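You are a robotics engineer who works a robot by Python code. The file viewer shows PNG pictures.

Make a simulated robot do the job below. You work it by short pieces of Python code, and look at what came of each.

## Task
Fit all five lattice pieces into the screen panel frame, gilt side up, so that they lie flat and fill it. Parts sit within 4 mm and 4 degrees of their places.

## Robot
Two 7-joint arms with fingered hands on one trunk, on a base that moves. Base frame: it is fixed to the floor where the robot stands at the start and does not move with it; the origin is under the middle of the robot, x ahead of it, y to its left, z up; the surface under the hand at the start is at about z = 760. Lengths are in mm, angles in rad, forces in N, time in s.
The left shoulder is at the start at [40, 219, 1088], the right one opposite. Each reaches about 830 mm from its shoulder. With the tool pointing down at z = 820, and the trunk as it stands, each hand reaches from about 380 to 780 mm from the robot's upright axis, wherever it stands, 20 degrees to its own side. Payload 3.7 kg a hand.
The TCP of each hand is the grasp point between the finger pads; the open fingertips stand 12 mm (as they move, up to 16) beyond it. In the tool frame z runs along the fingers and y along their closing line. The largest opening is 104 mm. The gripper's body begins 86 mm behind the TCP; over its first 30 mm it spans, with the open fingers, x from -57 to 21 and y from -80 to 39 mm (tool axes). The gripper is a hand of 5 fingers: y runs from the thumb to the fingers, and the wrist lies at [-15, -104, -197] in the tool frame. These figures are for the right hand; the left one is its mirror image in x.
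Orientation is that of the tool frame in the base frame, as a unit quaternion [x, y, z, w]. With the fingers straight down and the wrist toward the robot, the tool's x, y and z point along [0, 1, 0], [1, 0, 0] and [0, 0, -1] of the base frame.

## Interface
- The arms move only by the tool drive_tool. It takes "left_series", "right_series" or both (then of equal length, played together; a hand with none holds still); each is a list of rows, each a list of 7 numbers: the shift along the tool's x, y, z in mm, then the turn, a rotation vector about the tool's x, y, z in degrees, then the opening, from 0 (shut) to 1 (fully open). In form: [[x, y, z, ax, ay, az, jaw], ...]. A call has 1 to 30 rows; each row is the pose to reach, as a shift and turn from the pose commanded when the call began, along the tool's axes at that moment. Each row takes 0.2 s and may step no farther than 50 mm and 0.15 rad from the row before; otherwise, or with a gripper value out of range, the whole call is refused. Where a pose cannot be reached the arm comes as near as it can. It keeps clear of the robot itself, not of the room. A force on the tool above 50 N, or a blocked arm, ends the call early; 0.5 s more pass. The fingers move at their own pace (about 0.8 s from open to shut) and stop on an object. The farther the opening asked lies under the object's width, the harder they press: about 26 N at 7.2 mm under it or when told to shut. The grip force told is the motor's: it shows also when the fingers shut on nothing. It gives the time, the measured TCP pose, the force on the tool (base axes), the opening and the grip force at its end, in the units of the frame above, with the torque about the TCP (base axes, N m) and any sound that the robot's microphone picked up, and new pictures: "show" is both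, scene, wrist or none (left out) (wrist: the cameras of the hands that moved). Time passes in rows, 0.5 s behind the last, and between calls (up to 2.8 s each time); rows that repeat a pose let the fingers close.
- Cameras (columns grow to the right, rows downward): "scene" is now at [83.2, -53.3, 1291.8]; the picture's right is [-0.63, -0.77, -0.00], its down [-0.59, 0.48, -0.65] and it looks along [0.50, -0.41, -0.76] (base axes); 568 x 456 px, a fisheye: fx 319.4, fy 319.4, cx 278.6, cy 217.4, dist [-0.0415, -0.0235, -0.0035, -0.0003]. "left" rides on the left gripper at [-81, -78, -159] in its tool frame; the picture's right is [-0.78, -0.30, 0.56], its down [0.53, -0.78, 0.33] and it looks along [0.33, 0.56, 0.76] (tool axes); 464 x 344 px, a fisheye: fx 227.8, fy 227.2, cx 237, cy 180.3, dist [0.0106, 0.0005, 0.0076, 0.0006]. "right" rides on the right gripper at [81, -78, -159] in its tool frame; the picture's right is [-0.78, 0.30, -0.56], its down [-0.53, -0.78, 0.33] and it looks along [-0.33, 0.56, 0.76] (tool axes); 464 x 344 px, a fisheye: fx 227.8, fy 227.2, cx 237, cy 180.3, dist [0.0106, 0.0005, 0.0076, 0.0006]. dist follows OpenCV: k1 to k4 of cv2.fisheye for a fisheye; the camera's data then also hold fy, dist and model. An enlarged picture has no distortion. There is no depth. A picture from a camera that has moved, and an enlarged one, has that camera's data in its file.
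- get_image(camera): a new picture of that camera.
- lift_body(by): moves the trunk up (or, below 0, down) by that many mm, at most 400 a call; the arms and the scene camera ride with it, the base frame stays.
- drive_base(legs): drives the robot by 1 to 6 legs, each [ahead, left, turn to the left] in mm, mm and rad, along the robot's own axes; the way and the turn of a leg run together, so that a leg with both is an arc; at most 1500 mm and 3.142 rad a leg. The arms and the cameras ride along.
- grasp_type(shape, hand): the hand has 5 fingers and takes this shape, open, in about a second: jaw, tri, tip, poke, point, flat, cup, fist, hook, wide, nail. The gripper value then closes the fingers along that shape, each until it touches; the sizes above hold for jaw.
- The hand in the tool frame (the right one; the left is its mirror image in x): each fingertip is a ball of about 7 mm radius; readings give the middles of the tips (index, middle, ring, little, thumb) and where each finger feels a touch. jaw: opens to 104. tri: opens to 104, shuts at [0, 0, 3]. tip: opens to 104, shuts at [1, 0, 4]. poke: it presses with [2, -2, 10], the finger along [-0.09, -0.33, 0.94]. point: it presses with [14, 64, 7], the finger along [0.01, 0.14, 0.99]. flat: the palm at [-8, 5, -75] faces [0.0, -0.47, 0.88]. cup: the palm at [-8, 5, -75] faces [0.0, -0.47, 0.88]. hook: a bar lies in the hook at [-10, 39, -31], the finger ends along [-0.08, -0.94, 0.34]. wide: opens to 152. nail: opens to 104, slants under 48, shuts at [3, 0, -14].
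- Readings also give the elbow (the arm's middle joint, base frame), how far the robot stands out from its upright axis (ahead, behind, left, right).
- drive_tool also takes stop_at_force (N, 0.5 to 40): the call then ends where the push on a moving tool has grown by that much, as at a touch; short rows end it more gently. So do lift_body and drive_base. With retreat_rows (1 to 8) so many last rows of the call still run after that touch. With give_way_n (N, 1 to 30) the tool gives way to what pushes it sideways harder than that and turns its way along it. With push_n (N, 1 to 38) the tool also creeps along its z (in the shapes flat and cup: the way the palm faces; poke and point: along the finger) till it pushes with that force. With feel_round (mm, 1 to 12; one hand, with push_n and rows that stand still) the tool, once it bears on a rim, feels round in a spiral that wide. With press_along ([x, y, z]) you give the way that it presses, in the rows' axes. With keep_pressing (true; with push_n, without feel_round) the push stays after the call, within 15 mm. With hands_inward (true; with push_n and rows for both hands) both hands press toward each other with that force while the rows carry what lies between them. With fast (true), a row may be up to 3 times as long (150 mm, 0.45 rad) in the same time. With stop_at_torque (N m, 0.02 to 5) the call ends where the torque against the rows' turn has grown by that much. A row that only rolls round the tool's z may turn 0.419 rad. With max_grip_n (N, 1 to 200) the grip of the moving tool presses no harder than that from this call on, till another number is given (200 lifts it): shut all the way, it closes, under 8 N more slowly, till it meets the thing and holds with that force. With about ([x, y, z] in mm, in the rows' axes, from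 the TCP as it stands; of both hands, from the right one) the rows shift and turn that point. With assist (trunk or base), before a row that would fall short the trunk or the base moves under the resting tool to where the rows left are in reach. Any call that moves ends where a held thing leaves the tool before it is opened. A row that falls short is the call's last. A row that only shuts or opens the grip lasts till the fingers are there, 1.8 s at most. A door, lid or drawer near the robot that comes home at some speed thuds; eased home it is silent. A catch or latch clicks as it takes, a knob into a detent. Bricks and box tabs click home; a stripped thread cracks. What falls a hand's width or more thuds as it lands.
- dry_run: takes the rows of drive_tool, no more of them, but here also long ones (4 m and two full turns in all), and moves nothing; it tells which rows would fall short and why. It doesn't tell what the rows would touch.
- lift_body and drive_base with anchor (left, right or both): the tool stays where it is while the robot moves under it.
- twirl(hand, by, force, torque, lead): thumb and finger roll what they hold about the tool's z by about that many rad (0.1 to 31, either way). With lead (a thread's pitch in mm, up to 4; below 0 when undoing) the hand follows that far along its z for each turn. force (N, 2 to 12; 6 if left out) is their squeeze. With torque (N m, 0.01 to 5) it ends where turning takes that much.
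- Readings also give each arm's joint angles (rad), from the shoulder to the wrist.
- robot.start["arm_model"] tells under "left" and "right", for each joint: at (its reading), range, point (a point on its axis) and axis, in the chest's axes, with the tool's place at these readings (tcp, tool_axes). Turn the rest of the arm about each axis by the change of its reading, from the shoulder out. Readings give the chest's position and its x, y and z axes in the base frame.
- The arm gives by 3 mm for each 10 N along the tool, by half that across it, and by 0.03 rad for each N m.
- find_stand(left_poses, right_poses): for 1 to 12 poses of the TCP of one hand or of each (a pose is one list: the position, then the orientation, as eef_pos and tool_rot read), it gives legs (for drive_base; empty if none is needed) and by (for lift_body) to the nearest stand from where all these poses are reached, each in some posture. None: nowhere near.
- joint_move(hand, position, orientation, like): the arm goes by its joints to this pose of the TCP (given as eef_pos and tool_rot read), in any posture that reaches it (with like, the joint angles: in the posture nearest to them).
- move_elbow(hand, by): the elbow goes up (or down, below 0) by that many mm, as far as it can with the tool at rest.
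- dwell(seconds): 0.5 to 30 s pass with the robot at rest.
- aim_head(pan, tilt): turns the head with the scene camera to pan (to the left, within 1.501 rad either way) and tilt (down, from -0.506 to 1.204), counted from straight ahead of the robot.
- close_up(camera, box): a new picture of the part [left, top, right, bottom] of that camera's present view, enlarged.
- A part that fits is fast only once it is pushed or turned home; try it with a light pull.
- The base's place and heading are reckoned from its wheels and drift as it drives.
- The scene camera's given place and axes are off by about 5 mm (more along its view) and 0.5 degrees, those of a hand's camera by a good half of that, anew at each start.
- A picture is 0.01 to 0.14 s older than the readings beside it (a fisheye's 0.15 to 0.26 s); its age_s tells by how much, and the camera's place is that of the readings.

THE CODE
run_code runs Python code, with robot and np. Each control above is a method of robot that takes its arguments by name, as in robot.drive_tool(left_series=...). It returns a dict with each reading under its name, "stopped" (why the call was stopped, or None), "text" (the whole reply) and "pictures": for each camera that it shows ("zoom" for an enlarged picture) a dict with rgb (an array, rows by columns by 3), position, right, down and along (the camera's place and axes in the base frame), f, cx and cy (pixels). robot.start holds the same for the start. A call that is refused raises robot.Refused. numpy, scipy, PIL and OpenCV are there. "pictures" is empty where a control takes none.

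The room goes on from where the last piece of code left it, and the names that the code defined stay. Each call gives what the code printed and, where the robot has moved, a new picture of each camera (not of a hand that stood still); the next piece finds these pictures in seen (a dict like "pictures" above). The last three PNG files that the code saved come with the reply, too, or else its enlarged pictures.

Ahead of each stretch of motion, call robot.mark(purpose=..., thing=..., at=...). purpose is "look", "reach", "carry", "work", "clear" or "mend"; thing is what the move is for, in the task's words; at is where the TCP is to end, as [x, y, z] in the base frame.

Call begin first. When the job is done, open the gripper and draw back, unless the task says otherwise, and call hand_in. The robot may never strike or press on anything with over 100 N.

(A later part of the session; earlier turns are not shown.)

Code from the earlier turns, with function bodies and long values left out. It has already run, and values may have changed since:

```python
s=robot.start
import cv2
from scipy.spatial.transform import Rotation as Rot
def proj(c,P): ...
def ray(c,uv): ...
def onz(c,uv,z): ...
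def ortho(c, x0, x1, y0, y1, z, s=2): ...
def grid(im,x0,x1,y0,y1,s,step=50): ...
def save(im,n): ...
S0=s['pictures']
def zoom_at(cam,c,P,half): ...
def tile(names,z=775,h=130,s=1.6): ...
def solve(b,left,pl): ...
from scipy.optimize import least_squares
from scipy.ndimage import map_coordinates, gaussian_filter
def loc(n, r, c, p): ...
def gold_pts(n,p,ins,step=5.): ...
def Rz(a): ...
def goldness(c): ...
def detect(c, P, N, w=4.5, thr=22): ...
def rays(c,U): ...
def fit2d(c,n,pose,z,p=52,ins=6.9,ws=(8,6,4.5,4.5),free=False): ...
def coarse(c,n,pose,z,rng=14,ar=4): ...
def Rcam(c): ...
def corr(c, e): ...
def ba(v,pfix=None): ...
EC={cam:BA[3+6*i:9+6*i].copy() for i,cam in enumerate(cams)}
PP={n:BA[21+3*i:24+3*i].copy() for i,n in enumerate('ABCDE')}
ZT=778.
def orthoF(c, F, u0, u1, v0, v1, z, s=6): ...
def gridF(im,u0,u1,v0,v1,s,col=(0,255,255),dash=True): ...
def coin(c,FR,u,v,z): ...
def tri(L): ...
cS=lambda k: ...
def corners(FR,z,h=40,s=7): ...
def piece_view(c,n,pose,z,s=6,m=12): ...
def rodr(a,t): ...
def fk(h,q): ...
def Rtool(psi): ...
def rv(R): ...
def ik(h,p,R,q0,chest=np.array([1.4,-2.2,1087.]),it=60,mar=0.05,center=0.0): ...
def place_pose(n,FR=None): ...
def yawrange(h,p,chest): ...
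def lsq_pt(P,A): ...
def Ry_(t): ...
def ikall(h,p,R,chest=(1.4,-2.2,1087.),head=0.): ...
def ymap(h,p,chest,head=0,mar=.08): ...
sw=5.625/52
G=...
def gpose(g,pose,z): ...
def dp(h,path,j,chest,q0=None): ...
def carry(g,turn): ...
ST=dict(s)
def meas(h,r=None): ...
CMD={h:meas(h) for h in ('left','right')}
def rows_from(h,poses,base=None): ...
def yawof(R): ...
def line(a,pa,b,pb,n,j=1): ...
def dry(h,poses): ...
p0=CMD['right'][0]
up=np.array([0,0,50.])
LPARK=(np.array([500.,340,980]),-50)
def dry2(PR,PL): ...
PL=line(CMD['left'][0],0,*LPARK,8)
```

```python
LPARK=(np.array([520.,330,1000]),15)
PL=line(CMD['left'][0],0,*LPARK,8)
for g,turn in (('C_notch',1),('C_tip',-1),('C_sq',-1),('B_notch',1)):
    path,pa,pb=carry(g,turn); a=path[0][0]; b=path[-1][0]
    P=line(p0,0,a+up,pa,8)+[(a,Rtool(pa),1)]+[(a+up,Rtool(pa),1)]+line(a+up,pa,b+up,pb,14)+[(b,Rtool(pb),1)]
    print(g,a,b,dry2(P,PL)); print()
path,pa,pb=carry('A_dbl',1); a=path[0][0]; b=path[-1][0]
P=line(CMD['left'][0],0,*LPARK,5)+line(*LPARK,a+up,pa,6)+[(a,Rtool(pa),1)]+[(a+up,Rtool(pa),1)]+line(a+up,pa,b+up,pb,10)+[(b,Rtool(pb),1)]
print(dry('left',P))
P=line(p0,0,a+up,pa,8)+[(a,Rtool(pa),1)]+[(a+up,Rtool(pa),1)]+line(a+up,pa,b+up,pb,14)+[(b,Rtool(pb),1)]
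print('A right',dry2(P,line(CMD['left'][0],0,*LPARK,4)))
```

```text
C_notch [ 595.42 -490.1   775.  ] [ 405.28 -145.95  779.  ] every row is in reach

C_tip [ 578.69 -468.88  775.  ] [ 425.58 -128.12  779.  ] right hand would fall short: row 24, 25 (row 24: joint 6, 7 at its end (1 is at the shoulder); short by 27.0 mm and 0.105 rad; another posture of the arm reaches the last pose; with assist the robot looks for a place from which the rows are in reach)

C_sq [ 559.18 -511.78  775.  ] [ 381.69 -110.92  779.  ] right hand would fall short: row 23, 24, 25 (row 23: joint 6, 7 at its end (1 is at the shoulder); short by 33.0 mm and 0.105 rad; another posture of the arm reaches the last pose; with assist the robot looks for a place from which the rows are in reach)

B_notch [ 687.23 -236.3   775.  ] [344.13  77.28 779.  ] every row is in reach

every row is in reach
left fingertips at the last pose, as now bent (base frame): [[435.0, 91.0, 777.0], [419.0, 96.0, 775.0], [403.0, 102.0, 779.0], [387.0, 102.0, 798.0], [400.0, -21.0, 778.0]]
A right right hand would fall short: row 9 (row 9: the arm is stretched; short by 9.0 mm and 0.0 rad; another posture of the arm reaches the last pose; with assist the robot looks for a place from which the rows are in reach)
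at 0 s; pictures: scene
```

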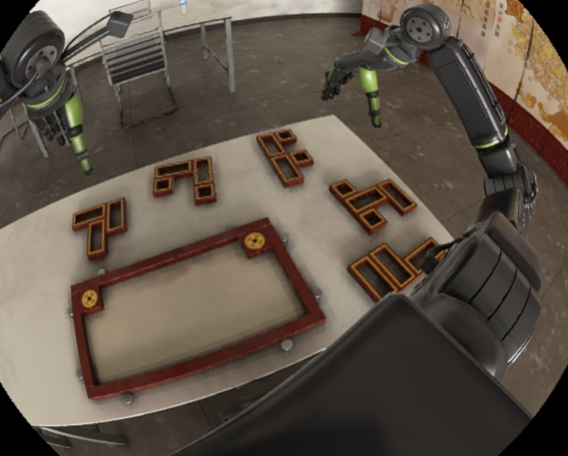

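```python
LOG=[]
def brief(r,hs=('right',)):
    print('t',r['time'],'stopped',r['stopped'],'chest',r['chest position'],'base',r['robot x, y, heading'])
    for h in hs:
        p,R=meas(h,r); e=np.degrees(Rot.from_matrix(R@CMD[h][1].T).as_rotvec())
        print(h,p,'yaw %.2f'%yawof(R),'err',p-CMD[h][0],e,'F',r[h+'_ft_force'],'M',r[h+'_moment'],'gap',r[h+'_finger_gap'],r[h+'_finger_force'])
        print('  q',r[h+'_joint angles'],'elbow',r[h+'_elbow'],'tips',r[h+'_fingertips'])
    extra=[k for k in r if k not in s and k!='pictures']
    for k in extra: print('  ',k,r[k])
def go(right=None,left=None,**kw):
    global ST
    a={}
    if right and left:
        n=max(len(right),len(left)); right=right+[right[-1]]*(n-len(right)); left=left+[left[-1]]*(n-len(left))
    if right: a['right_series']=rows_from('right',right)
    if left: a['left_series']=rows_from('left',left)
    r=robot.drive_tool(**a,**kw); ST=r; LOG.append(r)
    for h,P in (('right',right),('left',left)):
        if P: CMD[h]=meas(h,r) if r['stopped'] else (np.array(P[-1][0],float),P[-1][1])
    brief(r,[h for h,P in (('right',right),('left',left)) if P]); return r
def timed(fn,vmax=42.,wmax=8.2,ease=(2,3),n=None):
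    # fn(u) -> (p, psi, jaw), u in 0..1; rows at a smooth pace within the row limits
    u=np.linspace(0,1,400); X=[fn(t) for t in u]; P=np.array([x[0] for x in X]); A=np.array([x[1] for x in X])
    c=np.r_[0,np.cumsum(np.maximum(np.linalg.norm(np.diff(P,axis=0),axis=1)/vmax,np.abs(np.diff(A))/wmax))]
    for N in range(max(2,n or 2),200):
        w=np.minimum(1,np.minimum((np.arange(N)+1)/(ease[0]+1),(N-np.arange(N))/(ease[1]+1)))
        if w.sum()>=c[-1]: break
    uu=np.interp(np.cumsum(w)/w.sum()*c[-1],c,u); uu[-1]=1
    return [(np.array(fn(t)[0],float),Rtool(fn(t)[1]),float(fn(t)[2])) for t in uu]
def bez(*C):
    C=[np.array(c,float) for c in C]
    def f(t):
        Q=C
        while len(Q)>1: Q=[a+(b-a)*t for a,b in zip(Q[:-1],Q[1:])]
        return Q[0]
    return f
G['C_notch']=('C',1.04,.5-sw,-90,9.75)
a,pa=gpose('C_notch',PP['C'],775); hov=a+[0,0,50]
robot.mark(purpose='reach',thing='lattice piece C',at=list(map(float,a)))
r=robot.grasp_type(shape='tri',hand='right'); ST=r; brief(r)
cr=bez(CMD['right'][0],hov+[-20,0,70],hov); cl=bez(CMD['left'][0],LPARK[0])
PR=timed(lambda t:(cr(t),pa*t,1+(.24-1)*min(1,t*1.3)))
PL=timed(lambda t:(cl(t),LPARK[1]*t,1),n=len(PR))
print(len(PR),len(PL),dry2(PR,PL))
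```

```text
t 0.9 stopped None chest [1.3, -2.2, 1087.0] base [-0.5, 0.7, 0.001]
right [ 381.4 -469.7 1007.5] yaw 0.00 err [-0.4 -0.3  0.1] [0.16 0.   0.  ] F [-0.6, -0.1, 0.6] M [0.0, 0.02, 0.0] gap 102.1 0.2
  q [0.106, 1.276, 0.595, 1.963, 1.349, -1.7, 0.218] elbow [66.0, -521.7, 1008.5] tips [[8.1, 57.9, 2.2], [-9.1, 58.8, 3.7], [-24.6, -7.5, -49.8], [-35.7, -8.6, -55.2], [0.9, -59.1, 2.6]]
16 16 right hand would fall short: row 13, 14, 15, 16 (row 13: joint 1, 2 at its end (1 is at the shoulder); short by 15.0 mm and 0.14 rad; another posture of the arm reaches the last pose; with assist the robot looks for a place from which the rows are in reach)
at 1 s; pictures: scene
```

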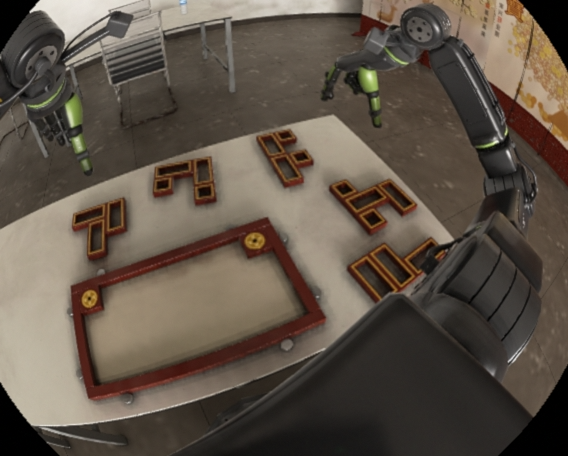

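```python
b,pb=gpose('C_notch',place_pose('C'),779); pb=pa+(pb-pa)%360
def test(PR):
    PL=timed(lambda t:(cl(t),LPARK[1]*t,1),n=len(PR))
    P=PR+[(a,Rtool(pa),.2),(hov,Rtool(pa),.2)]+line(hov,pa,b+up,pb,29-len(PR)-2,.2)+[(b,Rtool(pb),.2)]
    return len(PR),dry2(P,PL)[:170]
pS=CMD['right'][0]
for name,cr,fy in [('straight',bez(pS,hov),lambda t:t),('straight late',bez(pS,hov),lambda t:t**1.5),('straight late2',bez(pS,hov),lambda t:t**2),
                   ('curve late',bez(pS,hov+[-20,0,70],hov),lambda t:t**2),('low',bez(pS,(pS+hov)/2+[0,30,-30],hov),lambda t:t)]:
    print(name,test(timed(lambda t:(cr(t),pa*fy(t),.24))))
```

```text
straight (16, 'every row is in reach')
straight late (16, 'every row is in reach')
straight late2 (17, 'every row is in reach')
curve late (18, 'every row is in reach')
low (16, 'every row is in reach')
at 1 s; pictures: scene
```

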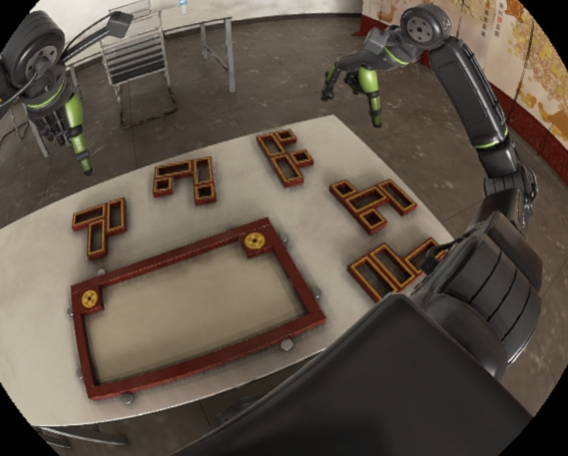

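```python
hov=a+[0,0,42]; cr=bez(pS,hov)
PR=timed(lambda t:(cr(t),pa*t**1.4,1+(.24-1)*min(1,t*1.3)))
PL=timed(lambda t:(cl(t),LPARK[1]*t,1),n=len(PR))
d=dry2(PR,PL); print(d)
if d.startswith('every'): r=go(right=PR,left=PL)
```

```text
every row is in reach
t 5.2 stopped None chest [3.0, 0.7, 1086.6] base [-0.5, 0.7, 0.001]
right [ 595.9 -488.3  819.4] yaw -107.25 err [-1.    2.27  2.4 ] [-0.36 -0.06  0.36] F [0.5, -0.2, -0.1] M [-0.04, -0.01, -0.01] gap 24.5 0.0
  q [1.222, 0.436, -0.59, 0.553, 0.054, -1.777, 1.676] elbow [321.1, -343.2, 1000.6] tips [[7.9, 20.5, 3.9], [-9.0, 18.6, 4.1], [-25.3, -6.6, -55.0], [-36.0, -7.2, -60.9], [0.3, -20.3, 3.1]]
left [ 519.   331.2 1001. ] yaw 14.86 err [-1.   1.2  1. ] [-0.13  0.39 -0.14] F [0.1, -0.5, 0.2] M [-0.01, 0.03, 0.01] gap 103.7 0.1
  q [1.674, 1.114, -1.33, 1.84, -1.967, 1.51, -2.196] elbow [197.1, 494.3, 1109.0] tips [[-5.2, 58.8, 3.1], [10.7, 59.2, 4.0], [28.4, 60.1, 0.1], [43.5, 56.5, -18.5], [0.1, -59.8, 1.0]]
   left joints allow a turn about the tool's z of [0.524, -2.269]
   right joints allow a turn about the tool's z of [0.0, -2.618]
at 5 s; pictures: scene, right, left
```

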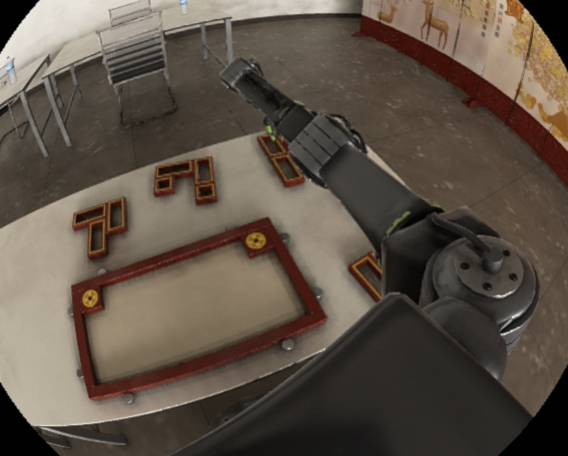

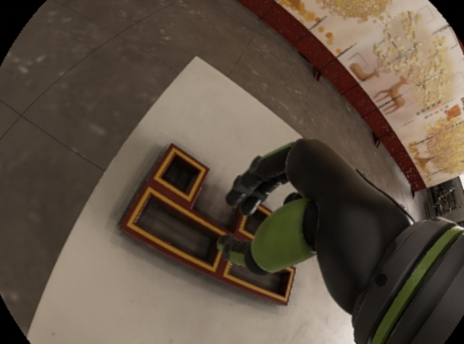

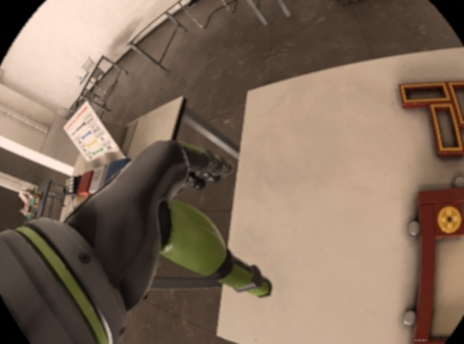

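```python
INS=6.74
def Tpose(pose,z): return Rz(pose[2]),np.array([pose[0],pose[1],z],float)
def shots(cam,P,tile=110,wide=None):
    # close-ups that cover the base-frame points P
    c=wide or robot.get_image(camera=cam)['pictures'][cam]; H,W=c['rgb'].shape[:2]
    uv=proj(corr(c,EC[cam]),P); uv=uv[(uv[:,0]>4)&(uv[:,0]<W-4)&(uv[:,1]>4)&(uv[:,1]<H-4)]
    out=[]
    if len(uv)==0: return c,out
    lo=uv.min(0)-10; hi=uv.max(0)+10; n=np.ceil((hi-lo)/tile).astype(int); st=(hi-lo)/n; sz=int(max(st.max()+6,70))
    for i in range(n[0]):
        for j in range(n[1]):
            m=lo+st*[i+.5,j+.5]
            if not (np.abs(uv-m)<st/2+2).all(1).any(): continue
            l=int(np.clip(m[0]-sz/2,0,W-sz)); t=int(np.clip(m[1]-sz/2,0,H-sz))
            out.append(robot.close_up(camera=cam,box=[l,t,l+sz,t+sz])['pictures']['zoom'])
    return c,out
def gather(cs,n,R,t,w):
    P,N=gold_pts(n,52,INS); O=[]
    for c in cs:
        idx,U=detect(c,P@R.T+t,N@R.T,w)
        if len(idx): O.append((idx,np.tile(c['position'],(len(idx),1)),rays(c,U)))
    if not O: return np.zeros(0,int),np.zeros((0,3)),np.zeros((0,3))
    return [np.concatenate(x) for x in zip(*O)]
def gres(n,R,t,idx,Oo,D):
    P,N=gold_pts(n,52,INS); o=(Oo-t)@R; d=D@R; X=o-d*(o[:,2]/d[:,2])[:,None]
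    return ((X-P[idx])*N[idx]).sum(1)
def search(cs,n,R,t,rng=6,ar=3):
    P,N=gold_pts(n,52,INS); best=(-1e9,); d=np.arange(-rng,rng+.1,1.); DX,DY=np.meshgrid(d,d); off=np.stack([DX.ravel(),DY.ravel(),0*DX.ravel()],-1)
    for a_ in np.arange(-ar,ar+.1,1):
        R2=Rz(a_)@R; sc=0
        for c in cs:
            g=goldness(c); uv=np.nan_to_num(proj(c,(P@R2.T+t)[None]+off[:,None]),nan=-9)
            sc=sc+map_coordinates(np.clip(g,0,50)*(c['gs']>.45),[uv[...,1],uv[...,0]],order=1).mean(1)
        k=sc.argmax()
        if sc[k]>best[0]: best=(sc[k],R2,t+off[k])
    return best[1:]
def fit6(cs,n,R,t,rng=6,ar=3,flat=False,ws=(6,5,4.5,4.5)):
    if rng: R,t=search(cs,n,R,t,rng,ar)
    for w in ws:
        ob=gather(cs,n,R,t,w)
        def f(v):
            r=gres(n,Rot.from_rotvec(np.radians(v[3:])).as_matrix()@R,t+v[:3],*ob)
            return np.r_[r,v[3:5]*1000] if flat else r
        o=least_squares(f,np.zeros(6),loss='cauchy',f_scale=.2)
        R=Rot.from_rotvec(np.radians(o.x[3:])).as_matrix()@R; t=t+o.x[:3]
    return R,t,ob,1.48*np.median(np.abs(o.fun))
def pstr(R,t):
    return '%s yaw %.2f tilt(x,y) %.2f %.2f'%(np.round(t,2),np.degrees(np.arctan2(R[1,0],R[0,0])),np.degrees(-R[1,2]),np.degrees(R[0,2]))
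def gw(n,R,t): return gold_pts(n,52,INS)[0]@R.T+t
R_,t_=Tpose(PP['C'],ZT)
w1,z1=shots('right',gw('C',R_,t_))
print(len(z1),w1['position'],[round(c['f']) for c in z1])
for nm,cs in (('raw',z1),('corr',[corr(c,EC['right']) for c in z1])):
    R,t,ob,sd=fit6(cs,'C',R_,t_); print(nm,pstr(R,t),len(ob[0]),sd)
print(PP['C'])
uv=proj(w1,meas('right')[0]).astype(int)
zt=robot.close_up(camera='right',box=[int(uv[0]-55),int(uv[1]-60),int(uv[0]+55),int(uv[1]+50)])['pictures']['zoom']
im=zt['rgb'].copy(); p,R=meas('right')
for cc,col in ((zt,(255,0,0)),(corr(zt,EC['right']),(0,255,255))):
    for k in (0,1,4):
        P=p+R@ST['right_fingertips'][k]; u=proj(cc,P); u2=proj(cc,P+7*cc['right'])
        cv2.circle(im,tuple(int(x) for x in u),int(np.linalg.norm(u2-u)),col,1)
save(cv2.resize(im,None,fx=2,fy=2,interpolation=cv2.INTER_CUBIC),'tips.png')
```

```text
4 [ 696.7 -437.   979.8] [956, 805, 1050, 891]
raw [ 580.28 -483.47  780.06] yaw -17.67 tilt(x,y) -0.21 0.12 102 0.01721303863318905
corr [ 581.71 -483.51  777.92] yaw -17.50 tilt(x,y) 0.01 -0.03 102 0.017206033074357877
[ 583.28 -483.06  -17.6 ]
at 5 s; pictures: tips.png
```

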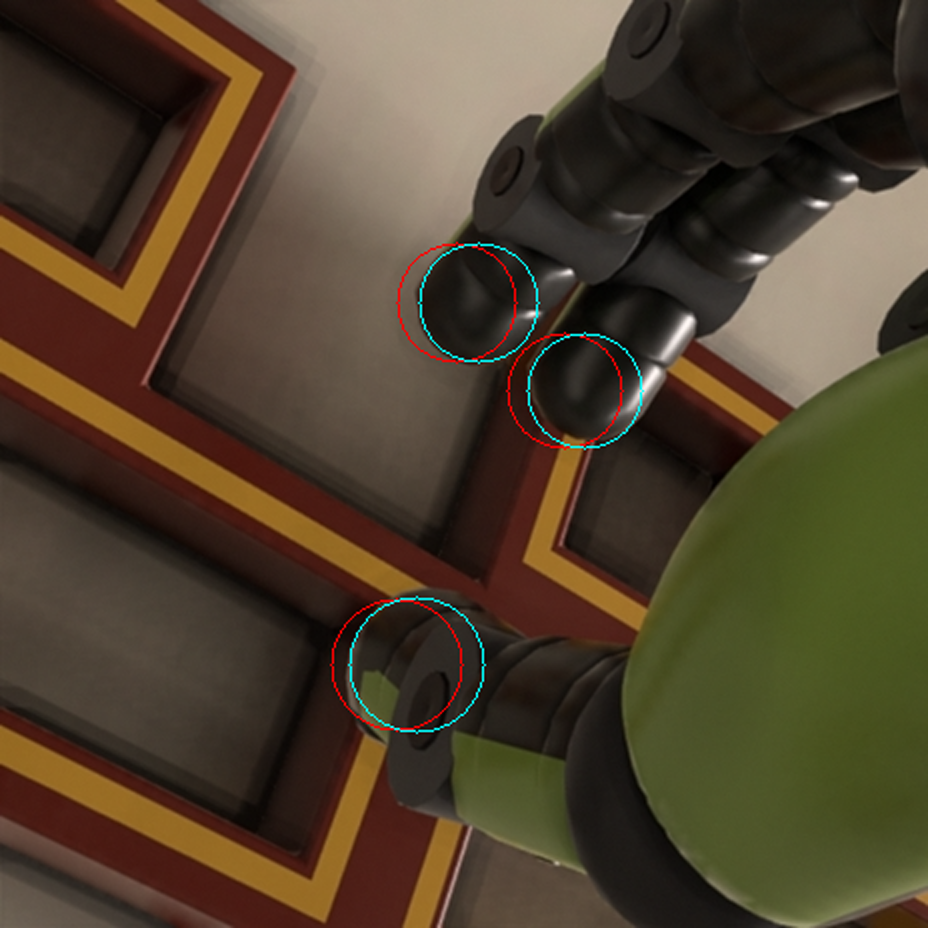

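```python
HE={}
for h in ('left','right'):
    p,R=meas(h,s); c=S0[h]; HE[h]=(R.T@(c['position']-p),R.T@Rcam(c))
def tcp_from_cam(h,c):
    R=Rcam(c)@np.linalg.inv(HE[h][1]); U,_,Vt=np.linalg.svd(R); R=U@Vt
    return c['position']-R@HE[h][0],R
print(HE['right'])
for c in (seen['right'],w1,zt):
    p,R=tcp_from_cam('right',c); print(p,yawof(R),np.degrees(Rot.from_matrix(R@CMD['right'][1].T).as_rotvec()))
print(CMD['right'][0],ST['right_tool_rot'],ST['text'])
```

```text
(array([  81.4,  -77.6, -162.8]), array([[-0.78, -0.53, -0.34],
       [ 0.3 , -0.78,  0.55],
       [-0.56,  0.33,  0.76]]))
[ 595.75 -487.63  817.33] -107.25632442904956 [-0.24  0.07  0.35]
[ 595.75 -487.63  817.33] -107.25632442904956 [-0.24  0.07  0.35]
[ 595.75 -487.63  817.33] -107.25632442904956 [-0.24  0.07  0.35]
[ 596.9  -490.57  817.  ] [0.989, -0.15, 0.001, 0.003] time: 5.2
left_eef_pos: [519.0, 331.2, 1001.0]
left_tool_rot: [0.61, 0.793, -0.003, -0.002]
left_ft_force: [0.1, -0.5, 0.2]
left_moment: [-0.01, 0.03, 0.01]
left_finger_gap: 103.7
left_finger_force: 0.1
left_shape: jaw
left_fingertips: [[-5.2, 58.8, 3.1], [10.7, 59.2, 4.0], [28.4, 60.1, 0.1], [43.5, 56.5, -18.5], [0.1, -59.8, 1.0]]
left_joint angles: [1.674, 1.114, -1.33, 1.84, -1.967, 1.51, -2.196]
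left_elbow: [197.1, 494.3, 1109.0]
right_eef_pos: [595.9, -488.3, 819.4]
right_tool_rot: [0.989, -0.15, 0.001, 0.003]
right_ft_force: [0.5, -0.2, -0.1]
right_moment: [-0.04, -0.01, -0.01]
right_finger_gap: 24.5
right_finger_force: 0.0
right_shape: tri
right_fingertips: [[7.9, 20.5, 3.9], [-9.0, 18.6, 4.1], [-25.3, -6.6, -55.0], [-36.0, -7.2, -60.9], [0.3, -20.3, 3.1]]
right_joint angles: [1.222, 0.436, -0.59, 0.553, 0.054, -1.777, 1.676]
right_elbow: [321.1, -343.2, 1000.6]
left joints allow a turn about the tool's z of: [0.524, -2.269]
right joints allow a turn about the tool's z of: [0.0, -2.618]
trunk travel left (down, up): [-325.0, 146.0]
robot x, y, heading: [-0.5, 0.7, 0.001]
stands out: [660.0, 386.0, 566.0, 543.0]
chest position: [3.0, 0.7, 1086.6]
chest axes: [[1.0, 0.0, -0.0023], [0.0, 1.0, -0.0002], [0.0023, 0.0002, 1.0]]
head pan, tilt: [-0.686, 0.867]
at 5 s; pictures: none, as the robot has not moved
```

```python
def cam_tcp(h,c):  # TCP from the camera's given pose
    return tcp_from_cam(h,c)
p,R=meas('right'); HE['right']=(R.T@(w1['position']-p),R.T@Rcam(w1)); print(HE['right'][0])
R,t,ob,sd=fit6([corr(c,EC['right']) for c in z1],'C',R_,t_)
PP['C']=np.array([t[0],t[1],np.degrees(np.arctan2(R[1,0],R[0,0]))])
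def offs(h,now=None):
    # maps a wanted true pose to the pose to command, from the present tracking offset
    p,R=now or meas(h); dp_=CMD[h][0]-p; dR=CMD[h][1]@R.T
    return lambda P,Rw:(np.asarray(P)+dp_,dR@Rw)
def blend(h,P1,R1,fr,lat=None,jaw=None):
    # rows from the commanded pose; fr: fractions of the height, lat: fractions of the rest
    p0,R0_=CMD[h]; lat=fr if lat is None else lat; w=Rot.from_matrix(R1@R0_.T).as_rotvec()
    jaw=np.broadcast_to(jaw,len(fr))
    return [(p0+(P1-p0)*[l,l,f],Rot.from_rotvec(w*l).as_matrix()@R0_,float(j)) for f,l,j in zip(fr,lat,jaw)]
a,pa=gpose('C_notch',PP['C'],775.5); print(a,pa)
P1,R1=offs('right')(a,Rtool(pa))
r=go(right=blend('right',P1,R1,[.12,.3,.5,.7,.85,.95,1],[.4,.8,1,1,1,1,1],.24),stop_at_force=4)
```

```text
[  81.52  -77.98 -160.61]
[ 595.34 -491.    775.5 ] -107.5045112522659
t 7.8 stopped None chest [3.0, 0.7, 1086.6] base [-0.5, 0.7, 0.001]
right [ 593.8 -491.8  775.7] yaw -107.95 err [-2.54  1.48  2.6 ] [-0.13 -0.09 -0.08] F [0.1, 0.2, 0.0] M [0.02, 0.02, 0.01] gap 24.5 0.1
  q [1.204, 0.398, -0.583, 0.415, 0.047, -1.651, 1.714] elbow [320.6, -331.5, 997.8] tips [[7.9, 20.5, 3.9], [-9.0, 18.6, 4.1], [-25.3, -6.6, -55.0], [-36.0, -7.2, -60.9], [0.3, -20.3, 3.1]]
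   right joints allow a turn about the tool's z of [0.0, -2.443]
at 8 s; pictures: scene, right
```

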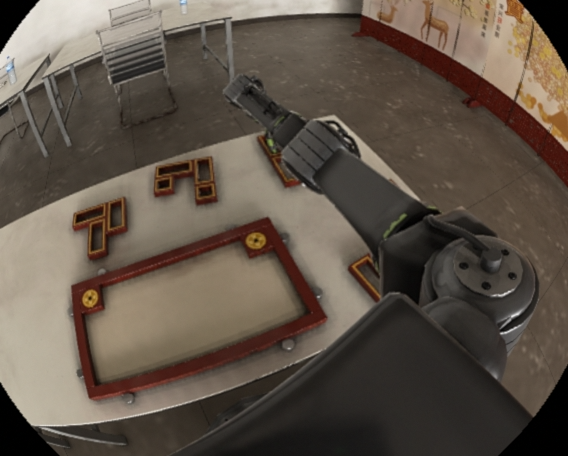

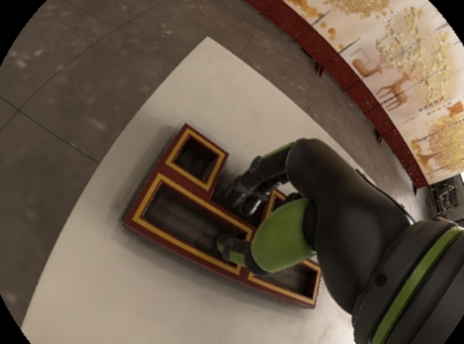

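```python
VIEWS=[('right',w1,z1)]
def cc(h,cs): return [corr(c,EC[h]) for c in cs]
def tipview(h,w,name='tips.png',half=50):
    p,R=cam_tcp(h,w); uv=proj(w,p).astype(int)
    zt=robot.close_up(camera=h,box=[int(uv[0]-half),int(uv[1]-half-5),int(uv[0]+half),int(uv[1]+half-5)])['pictures']['zoom']
    im=cv2.resize(zt['rgb'],None,fx=2,fy=2,interpolation=cv2.INTER_CUBIC); c=corr(zt,EC[h])
    im=(255*(im/255.)**.7).astype(np.uint8)
    for k in (0,1,4):
        P=p+R@ST[h+'_fingertips'][k]; u=proj(c,P)*2+.5; u2=proj(c,P+7*c['right'])*2+.5
        cv2.circle(im,tuple(int(x) for x in u),int(np.linalg.norm(u2-u)),(0,255,255),1)
    save(im,name)
R_,t_=Tpose(PP['C'],ZT)
w2,z2=shots('right',gw('C',R_,t_)); VIEWS.append(('right',w2,z2))
R,t,ob,sd=fit6(cc('right',z2),'C',R_,t_,rng=3,ar=1); print(pstr(R,t),len(ob[0]),sd)
p,Rt=cam_tcp('right',w2); print(p,yawof(Rt),meas('right')[0])
for k in (0,1,4): print((p+Rt@ST['right_fingertips'][k]-t)@R - loc('C',1,.5-sw,52))
tipview('right',w2)
```

```text
[ 582.33 -483.85  775.67] yaw -17.66 tilt(x,y) -0.04 -0.13 101 0.015465357574279892
[ 595.52 -490.88  774.99] -107.85679267478903 [ 593.8 -491.8  775.7]
[  5.21 -20.18  -4.61]
[-11.69 -18.23  -4.85]
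[-2.26 20.64 -3.81]
at 8 s; pictures: tips.png
```

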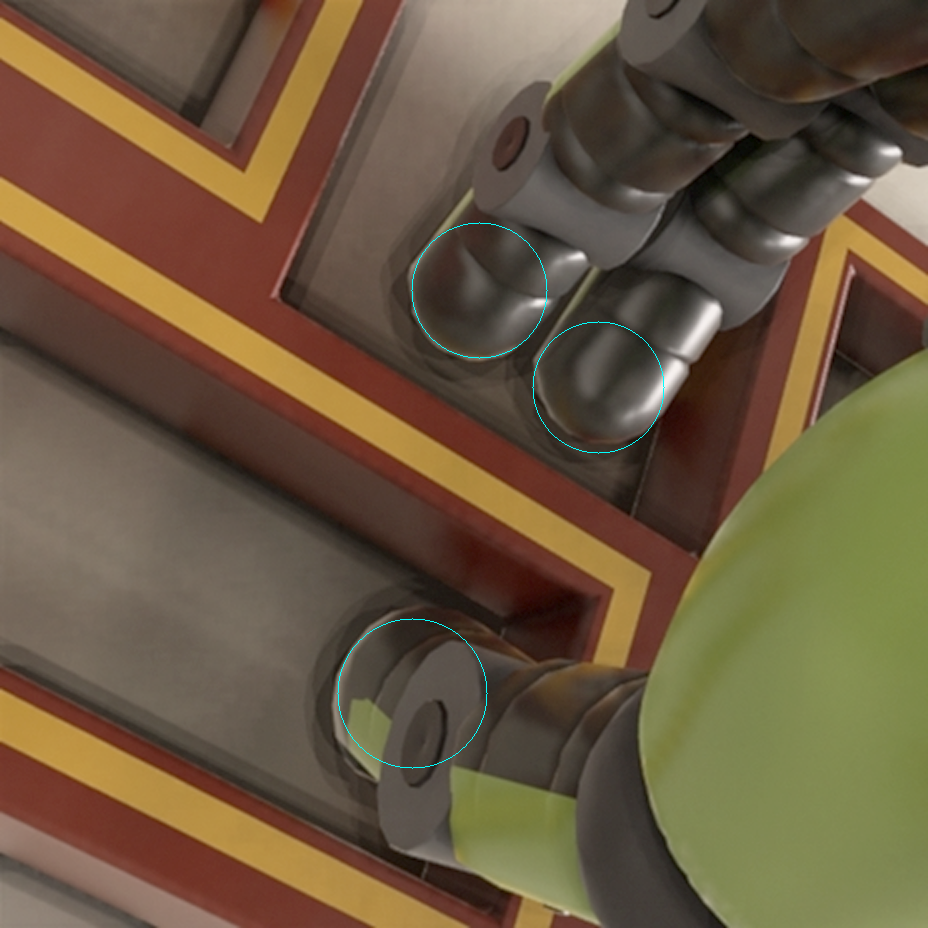

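```python
p0,R0_=CMD['right']
r=go(right=[(p0+[0,0,-1.3],R0_,.24),(p0+[0,0,-2.5],R0_,.24),(p0+[0,0,-2.5],R0_,0),(p0+[0,0,-2.5],R0_,0)])
print(r['text'])
w3,z3=shots('right',gw('C',R_,t_))
R,t,ob,sd=fit6(cc('right',z3),'C',R_,t_,rng=5,ar=5); print(pstr(R,t),len(ob[0]),sd)
p,Rt=cam_tcp('right',w3); print(p,yawof(Rt),meas('right')[0])
for k in (0,1,4): print((p+Rt@ST['right_fingertips'][k]-t)@R - loc('C',1,.5-sw,52))
tipview('right',w3)
```

```text
t 10.0 stopped None chest [3.2, 0.7, 1086.6] base [-0.5, 0.7, 0.001]
right [ 594.7 -491.2  773.9] yaw -107.95 err [-1.64  2.08  3.3 ] [-0.13 -0.09 -0.08] F [-1.0, -0.9, 0.2] M [-0.02, -0.01, 0.01] gap 3.8 25.5
  q [1.213, 0.387, -0.585, 0.382, 0.044, -1.632, 1.716] elbow [325.5, -328.5, 1000.3] tips [[8.9, 6.9, 4.1], [-12.1, 8.1, 2.5], [-24.9, -6.8, -63.1], [-36.8, -7.3, -67.8], [-0.3, -11.3, 2.0]]
   left_mean force [-0.03, -0.21, 0.37]
   right_mean force [0.02, 0.17, 0.17]
   right_touch [[7.8, 2.5, 3.6], [-11.6, 4.4, 2.7], None, None, [-0.7, -7.1, 2.8]]
   right joints allow a turn about the tool's z of [0.0, -2.443]
time: 10.0
left_eef_pos: [518.8, 331.2, 1000.9]
left_tool_rot: [0.61, 0.793, -0.003, -0.002]
left_ft_force: [-0.6, -0.3, -0.4]
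left_mean force: [-0.03, -0.21, 0.37]
left_moment: [0.02, 0.02, 0.0]
left_finger_gap: 103.7
left_finger_force: 0.0
left_shape: jaw
left_fingertips: [[-5.2, 58.8, 3.1], [10.7, 59.2, 4.0], [28.4, 60.1, 0.1], [43.5, 56.5, -18.5], [0.1, -59.8, 1.0]]
left_joint angles: [1.676, 1.114, -1.33, 1.841, -1.967, 1.511, -2.196]
left_elbow: [197.1, 494.3, 1109.0]
right_eef_pos: [594.7, -491.2, 773.9]
right_tool_rot: [0.988, -0.156, 0.0, -0.002]
right_ft_force: [-1.0, -0.9, 0.2]
right_mean force: [0.02, 0.17, 0.17]
right_moment: [-0.02, -0.01, 0.01]
right_finger_gap: 3.8
right_finger_force: 25.5
right_shape: tri
right_fingertips: [[8.9, 6.9, 4.1], [-12.1, 8.1, 2.5], [-24.9, -6.8, -63.1], [-36.8, -7.3, -67.8], [-0.3, -11.3, 2.0]]
right_touch: [[7.8, 2.5, 3.6], [-11.6, 4.4, 2.7], -, -, [-0.7, -7.1, 2.8]]
right_joint angles: [1.213, 0.387, -0.585, 0.382, 0.044, -1.632, 1.716]
right_elbow: [325.5, -328.5, 1000.3]
right joints allow a turn about the tool's z of: [0.0, -2.443]
trunk travel left (down, up): [-325.0, 146.0]
robot x, y, heading: [-0.5, 0.7, 0.001]
stands out: [659.0, 386.0, 566.0, 537.0]
chest position: [3.2, 0.7, 1086.6]
chest axes: [[1.0, 0.0, -0.0025], [0.0, 1.0, -0.0002], [0.0025, 0.0002, 1.0]]
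head pan, tilt: [-0.686, 0.867]
[ 582.29 -483.76  778.37] yaw -9.81 tilt(x,y) 0.38 -0.47 96 0.02426479267089732
[ 595.23 -490.68  773.69] -107.80887279436952 [ 594.7 -491.2  773.9]
[ 4.4  -9.71 -8.84]
[-16.56  -7.96  -7.16]
[-2.17  9.61 -6.81]
at 10 s; pictures: scene, right, tips.png
```

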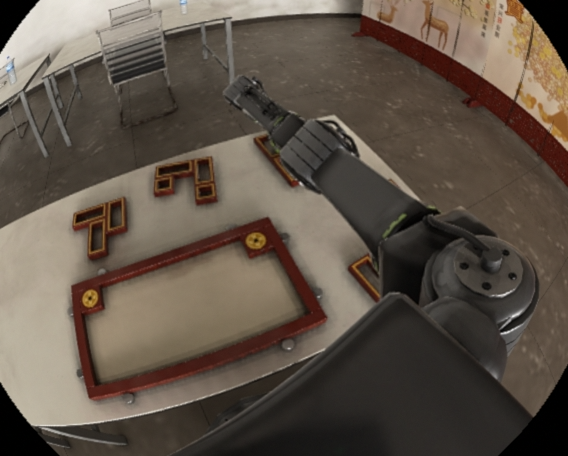

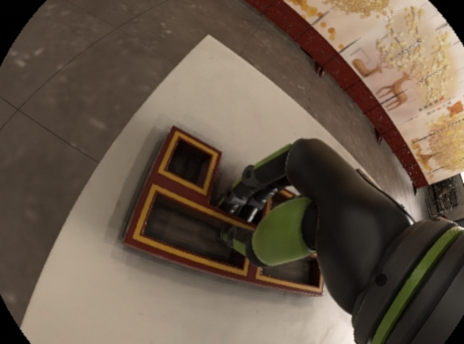

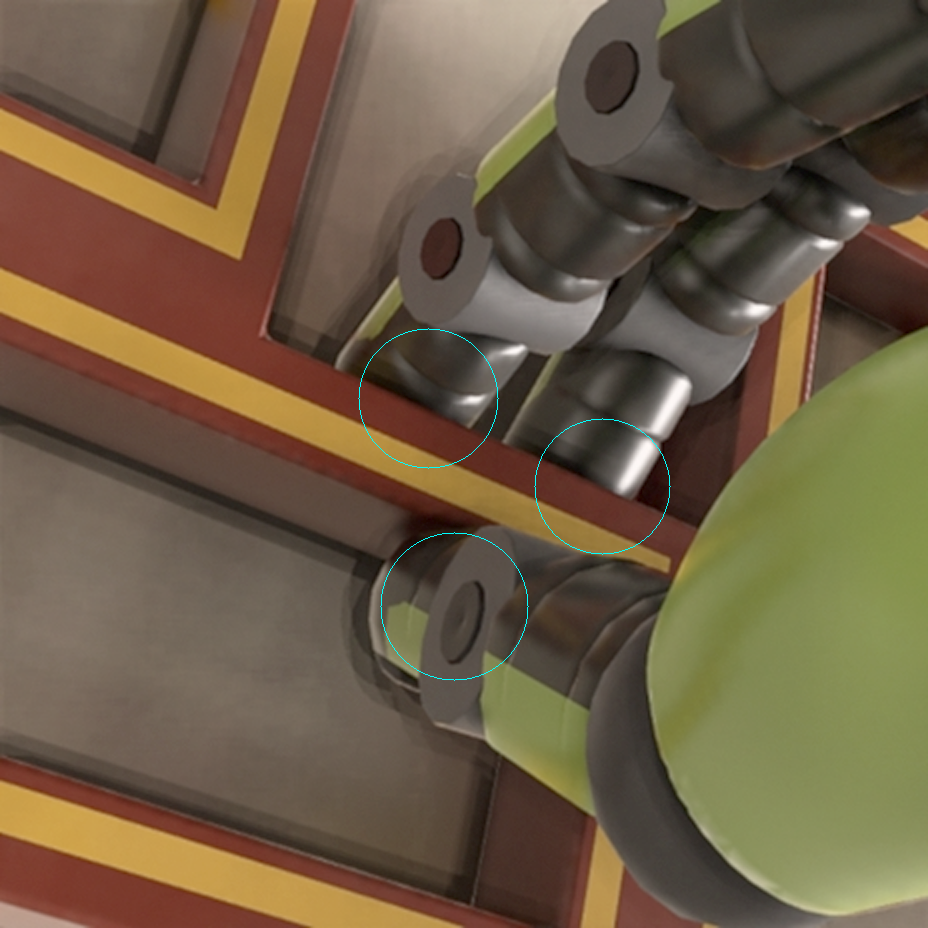

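```python
def inhand(h,w,R,t):
    p,Rt=cam_tcp(h,w); return Rt.T@R,Rt.T@(t-p)
def hand_for(IH,R,t):
    Rt=R@IH[0].T; return t-Rt@IH[1],Rt
IH=inhand('right',w3,R,t)
ZF=780.5
Pd,Rd=hand_for(IH,*Tpose(place_pose('C'),ZF+16+20)); pb=yawof(Rd)%360; print(Pd,pb)
p0,R0_=CMD['right']; y0=yawof(R0_)
mid=p0+[-22,18,52]; ym=y0+32
c1=bez(p0,p0+[0,0,40],mid)
P1=timed(lambda u:(c1(u),y0+32*np.clip((u-.25)/.75,0,1)**1.5,0),vmax=16,ease=(2,1))
c2=bez(mid,(mid+Pd)/2+[0,0,25],Pd)
P2=timed(lambda u:(c2(u),ym+(pb-ym)*u,0),wmax=8.45,ease=(1,3))
print(len(P1),len(P2))
d=dry('right',P1[1::2]+P2[1::2]+[P2[-1],(Pd-[0,0,36],Rtool(pb),0)]); print(d)
if d.startswith('every'):
    robot.mark(purpose='carry',thing='lattice piece C',at=list(map(float,Pd-[0,0,36])))
    r=go(right=P1)
    def held(h,n,IH,rng=4,ar=3):
        w=robot.get_image(camera=h)['pictures'][h]; p,Rt=cam_tcp(h,w); R,t=Rt@IH[0],p+Rt@IH[1]
        w,z=shots(h,gw(n,R,t),wide=w); R,t,ob,sd=fit6(cc(h,z),n,R,t,rng=rng,ar=ar,ws=(7,6,5,4.5,4.5))
        I2=inhand(h,w,R,t); print('held',pstr(R,t),len(ob[0]),round(sd,3),'in hand',I2[1],'change',I2[1]-IH[1],np.degrees(Rot.from_matrix(I2[0]@IH[0].T).as_rotvec()))
        return w,z,R,t,I2
    w,z,R,t,IH=held('right','C',IH)
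```

```text
[ 403.66 -145.74  811.75] 157.45852315284392
7 30
right hand would fall short: row 13, 14, 15, 16, 17, 18, 19, 20 (row 13: joint 3, 7 at its end (1 is at the shoulder); short by 12.0 mm and 2.443 rad; another posture of the arm reaches the last pose; with assist the robot looks for a place from which the rows are in reach)
right fingertips at the last pose, as now bent (base frame): [[393.0, -150.0, 774.0], [400.0, -130.0, 775.0], [419.0, -124.0, 841.0], [423.0, -114.0, 846.0], [413.0, -148.0, 776.0]]
at 10 s; pictures: scene
```

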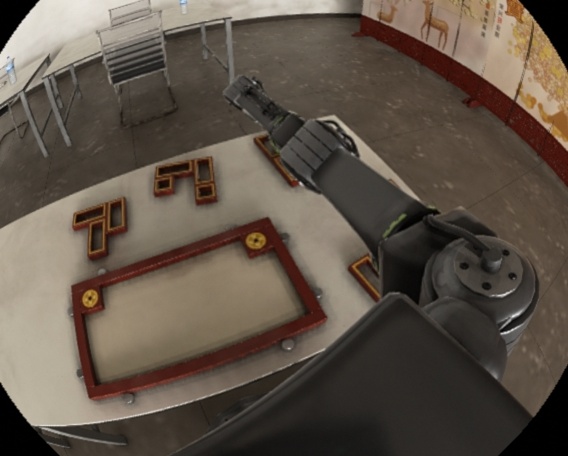

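```python
def rows_from(h,poses,base=None):
    p0,R0_=base or CMD[h]; out=[]; prev=np.zeros(3)
    for p,R,j in poses:
        w=Rot.from_matrix(R0_.T@R).as_rotvec(); n=np.linalg.norm(w)
        if n>1e-6: w=min((w*(1+k*2*np.pi/n) for k in (-1,0,1)),key=lambda x:np.linalg.norm(x-prev))
        prev=w; out.append([*map(float,R0_.T@(np.asarray(p)-p0)),*map(float,np.degrees(w)),float(j)])
    return out
def held(h,n,IH,rng=4,ar=3):
    w=robot.get_image(camera=h)['pictures'][h]; p,Rt=cam_tcp(h,w); R,t=Rt@IH[0],p+Rt@IH[1]
    w,z=shots(h,gw(n,R,t),wide=w); R,t,ob,sd=fit6(cc(h,z),n,R,t,rng=rng,ar=ar,ws=(7,6,5,4.5,4.5))
    I2=inhand(h,w,R,t); print('held',pstr(R,t),len(ob[0]),round(sd,3),'in hand',I2[1],'change',I2[1]-IH[1],np.degrees(Rot.from_matrix(I2[0]@IH[0].T).as_rotvec()))
    return w,z,R,t,I2
d=dry('right',P1[1::2]+P2[1::2]+[P2[-1],(Pd-[0,0,36],Rtool(pb),0)]); print(d)
if d.startswith('every'):
    robot.mark(purpose='carry',thing='lattice piece C',at=list(map(float,Pd-[0,0,36])))
    r=go(right=P1)
    w,z,R,t,IH=held('right','C',IH)
```

```text
every row is in reach
right fingertips at the last pose, as now bent (base frame): [[393.0, -150.0, 774.0], [400.0, -130.0, 775.0], [419.0, -124.0, 841.0], [423.0, -114.0, 846.0], [413.0, -148.0, 776.0]]
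t 11.9 stopped None chest [2.7, 0.4, 1086.7] base [-0.5, 0.7, 0.001]
right [ 572.5 -473.5  825.4] yaw -75.86 err [-1.84  1.78  2.8 ] [-0.23 -0.03 -0.  ] F [-0.6, 0.0, -1.2] M [-0.01, -0.02, -0.03] gap 2.3 26.7
  q [0.923, 0.698, -0.564, 1.246, 0.244, -1.773, 1.346] elbow [249.9, -414.6, 949.9] tips [[7.5, 6.9, 3.2], [-8.3, 9.1, 3.8], [-25.0, -4.3, -66.4], [-36.5, -6.1, -70.3], [-1.7, -10.8, 3.1]]
   right_touch [[7.2, 2.8, 4.5], [-9.5, 3.4, 3.1], None, None, [-0.8, -5.8, 3.9]]
   right joints allow a turn about the tool's z of [0.873, -2.269]
held [ 556.22 -475.04  828.49] yaw 18.01 tilt(x,y) 6.72 -2.62 100 0.014 in hand [-16.63  -2.52  -3.31] change [-2.2   0.13  1.4 ] [5.91 3.59 3.93]
at 12 s; pictures: scene, right, 087_zoom.png, 088_zoom.png, 089_zoom.png
```

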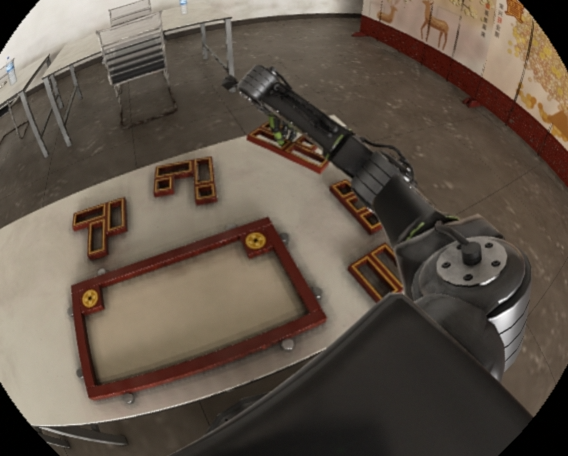

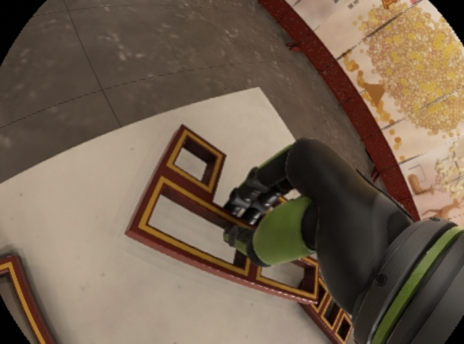

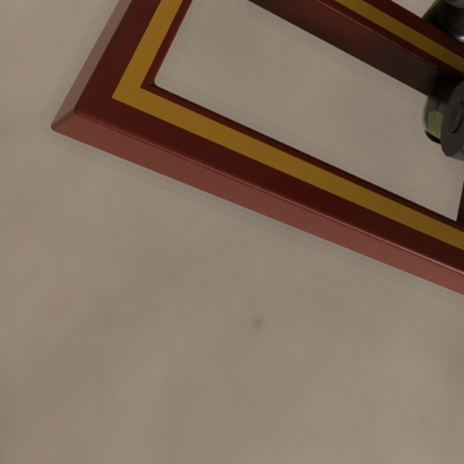

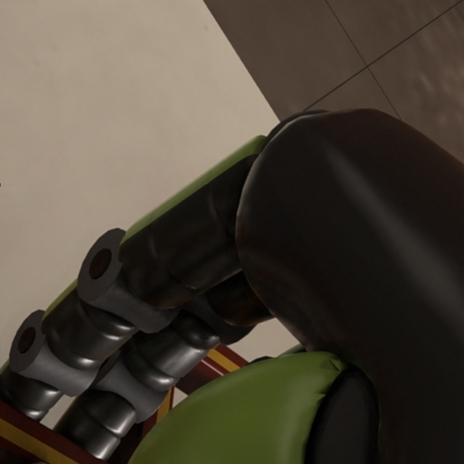

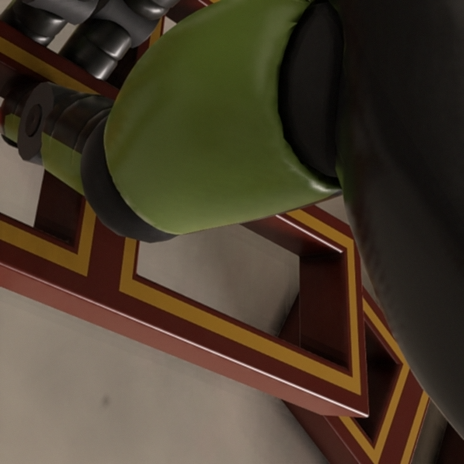

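```python
for i in range(2):
    w,z,R,t,IH=held('right','C',IH)
tipview('right',w)
```

```text
held [ 556.21 -475.03  828.51] yaw 18.00 tilt(x,y) 6.72 -2.60 95 0.014 in hand [-16.63  -2.53  -3.33] change [-0.01 -0.01 -0.02] [ 0.   -0.02  0.01]
held [ 556.21 -475.03  828.51] yaw 18.00 tilt(x,y) 6.71 -2.60 95 0.012 in hand [-16.63  -2.53  -3.33] change [0. 0. 0.] [-0.  0.  0.]
at 12 s; pictures: tips.png
```

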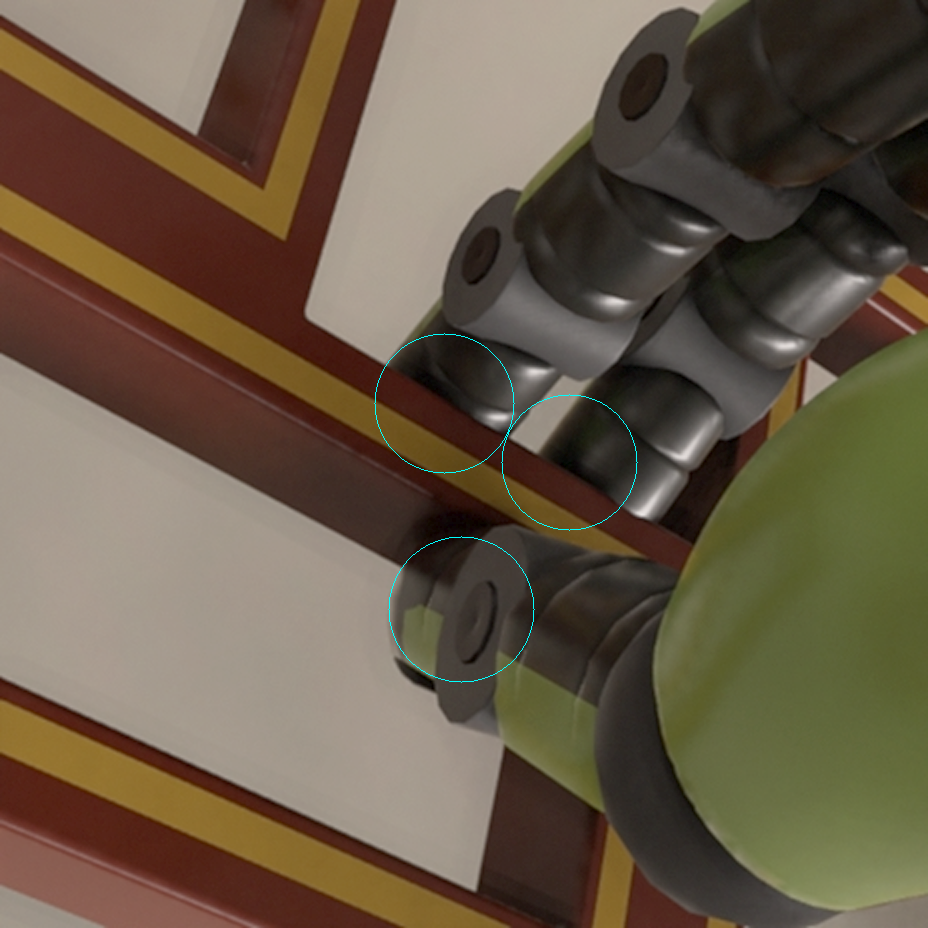

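```python
r=robot.dwell(seconds=1.0); ST=r; brief(r)
w,z,R,t,IH=held('right','C',IH)
tipview('right',w)
```

```text
t 12.9 stopped None chest [2.7, 0.4, 1086.7] base [-0.5, 0.7, 0.001]
right [ 572.6 -473.6  825.3] yaw -75.99 err [-1.74  1.68  2.7 ] [-0.11 -0.01 -0.13] F [0.5, -0.5, -0.2] M [-0.03, -0.02, -0.03] gap 2.3 26.1
  q [0.923, 0.696, -0.564, 1.244, 0.244, -1.775, 1.347] elbow [250.7, -412.9, 950.5] tips [[7.5, 6.9, 3.2], [-8.8, 9.2, 4.0], [-25.0, -4.3, -66.4], [-36.5, -6.1, -70.3], [-1.7, -10.8, 3.1]]
   left_mean force [0.05, -0.07, 0.12]
   right_mean force [-0.19, -0.1, -0.77]
   right_touch [[6.4, 2.8, 4.5], [-8.9, 5.4, 2.9], None, None, [-1.4, -6.0, 2.4]]
held [ 557.34 -474.69  828.38] yaw 18.76 tilt(x,y) 6.26 -3.07 101 0.016 in hand [-15.52  -2.57  -3.29] change [ 1.11 -0.04  0.04] [-0.66  0.41 -0.85]
at 13 s; pictures: scene, tips.png
```

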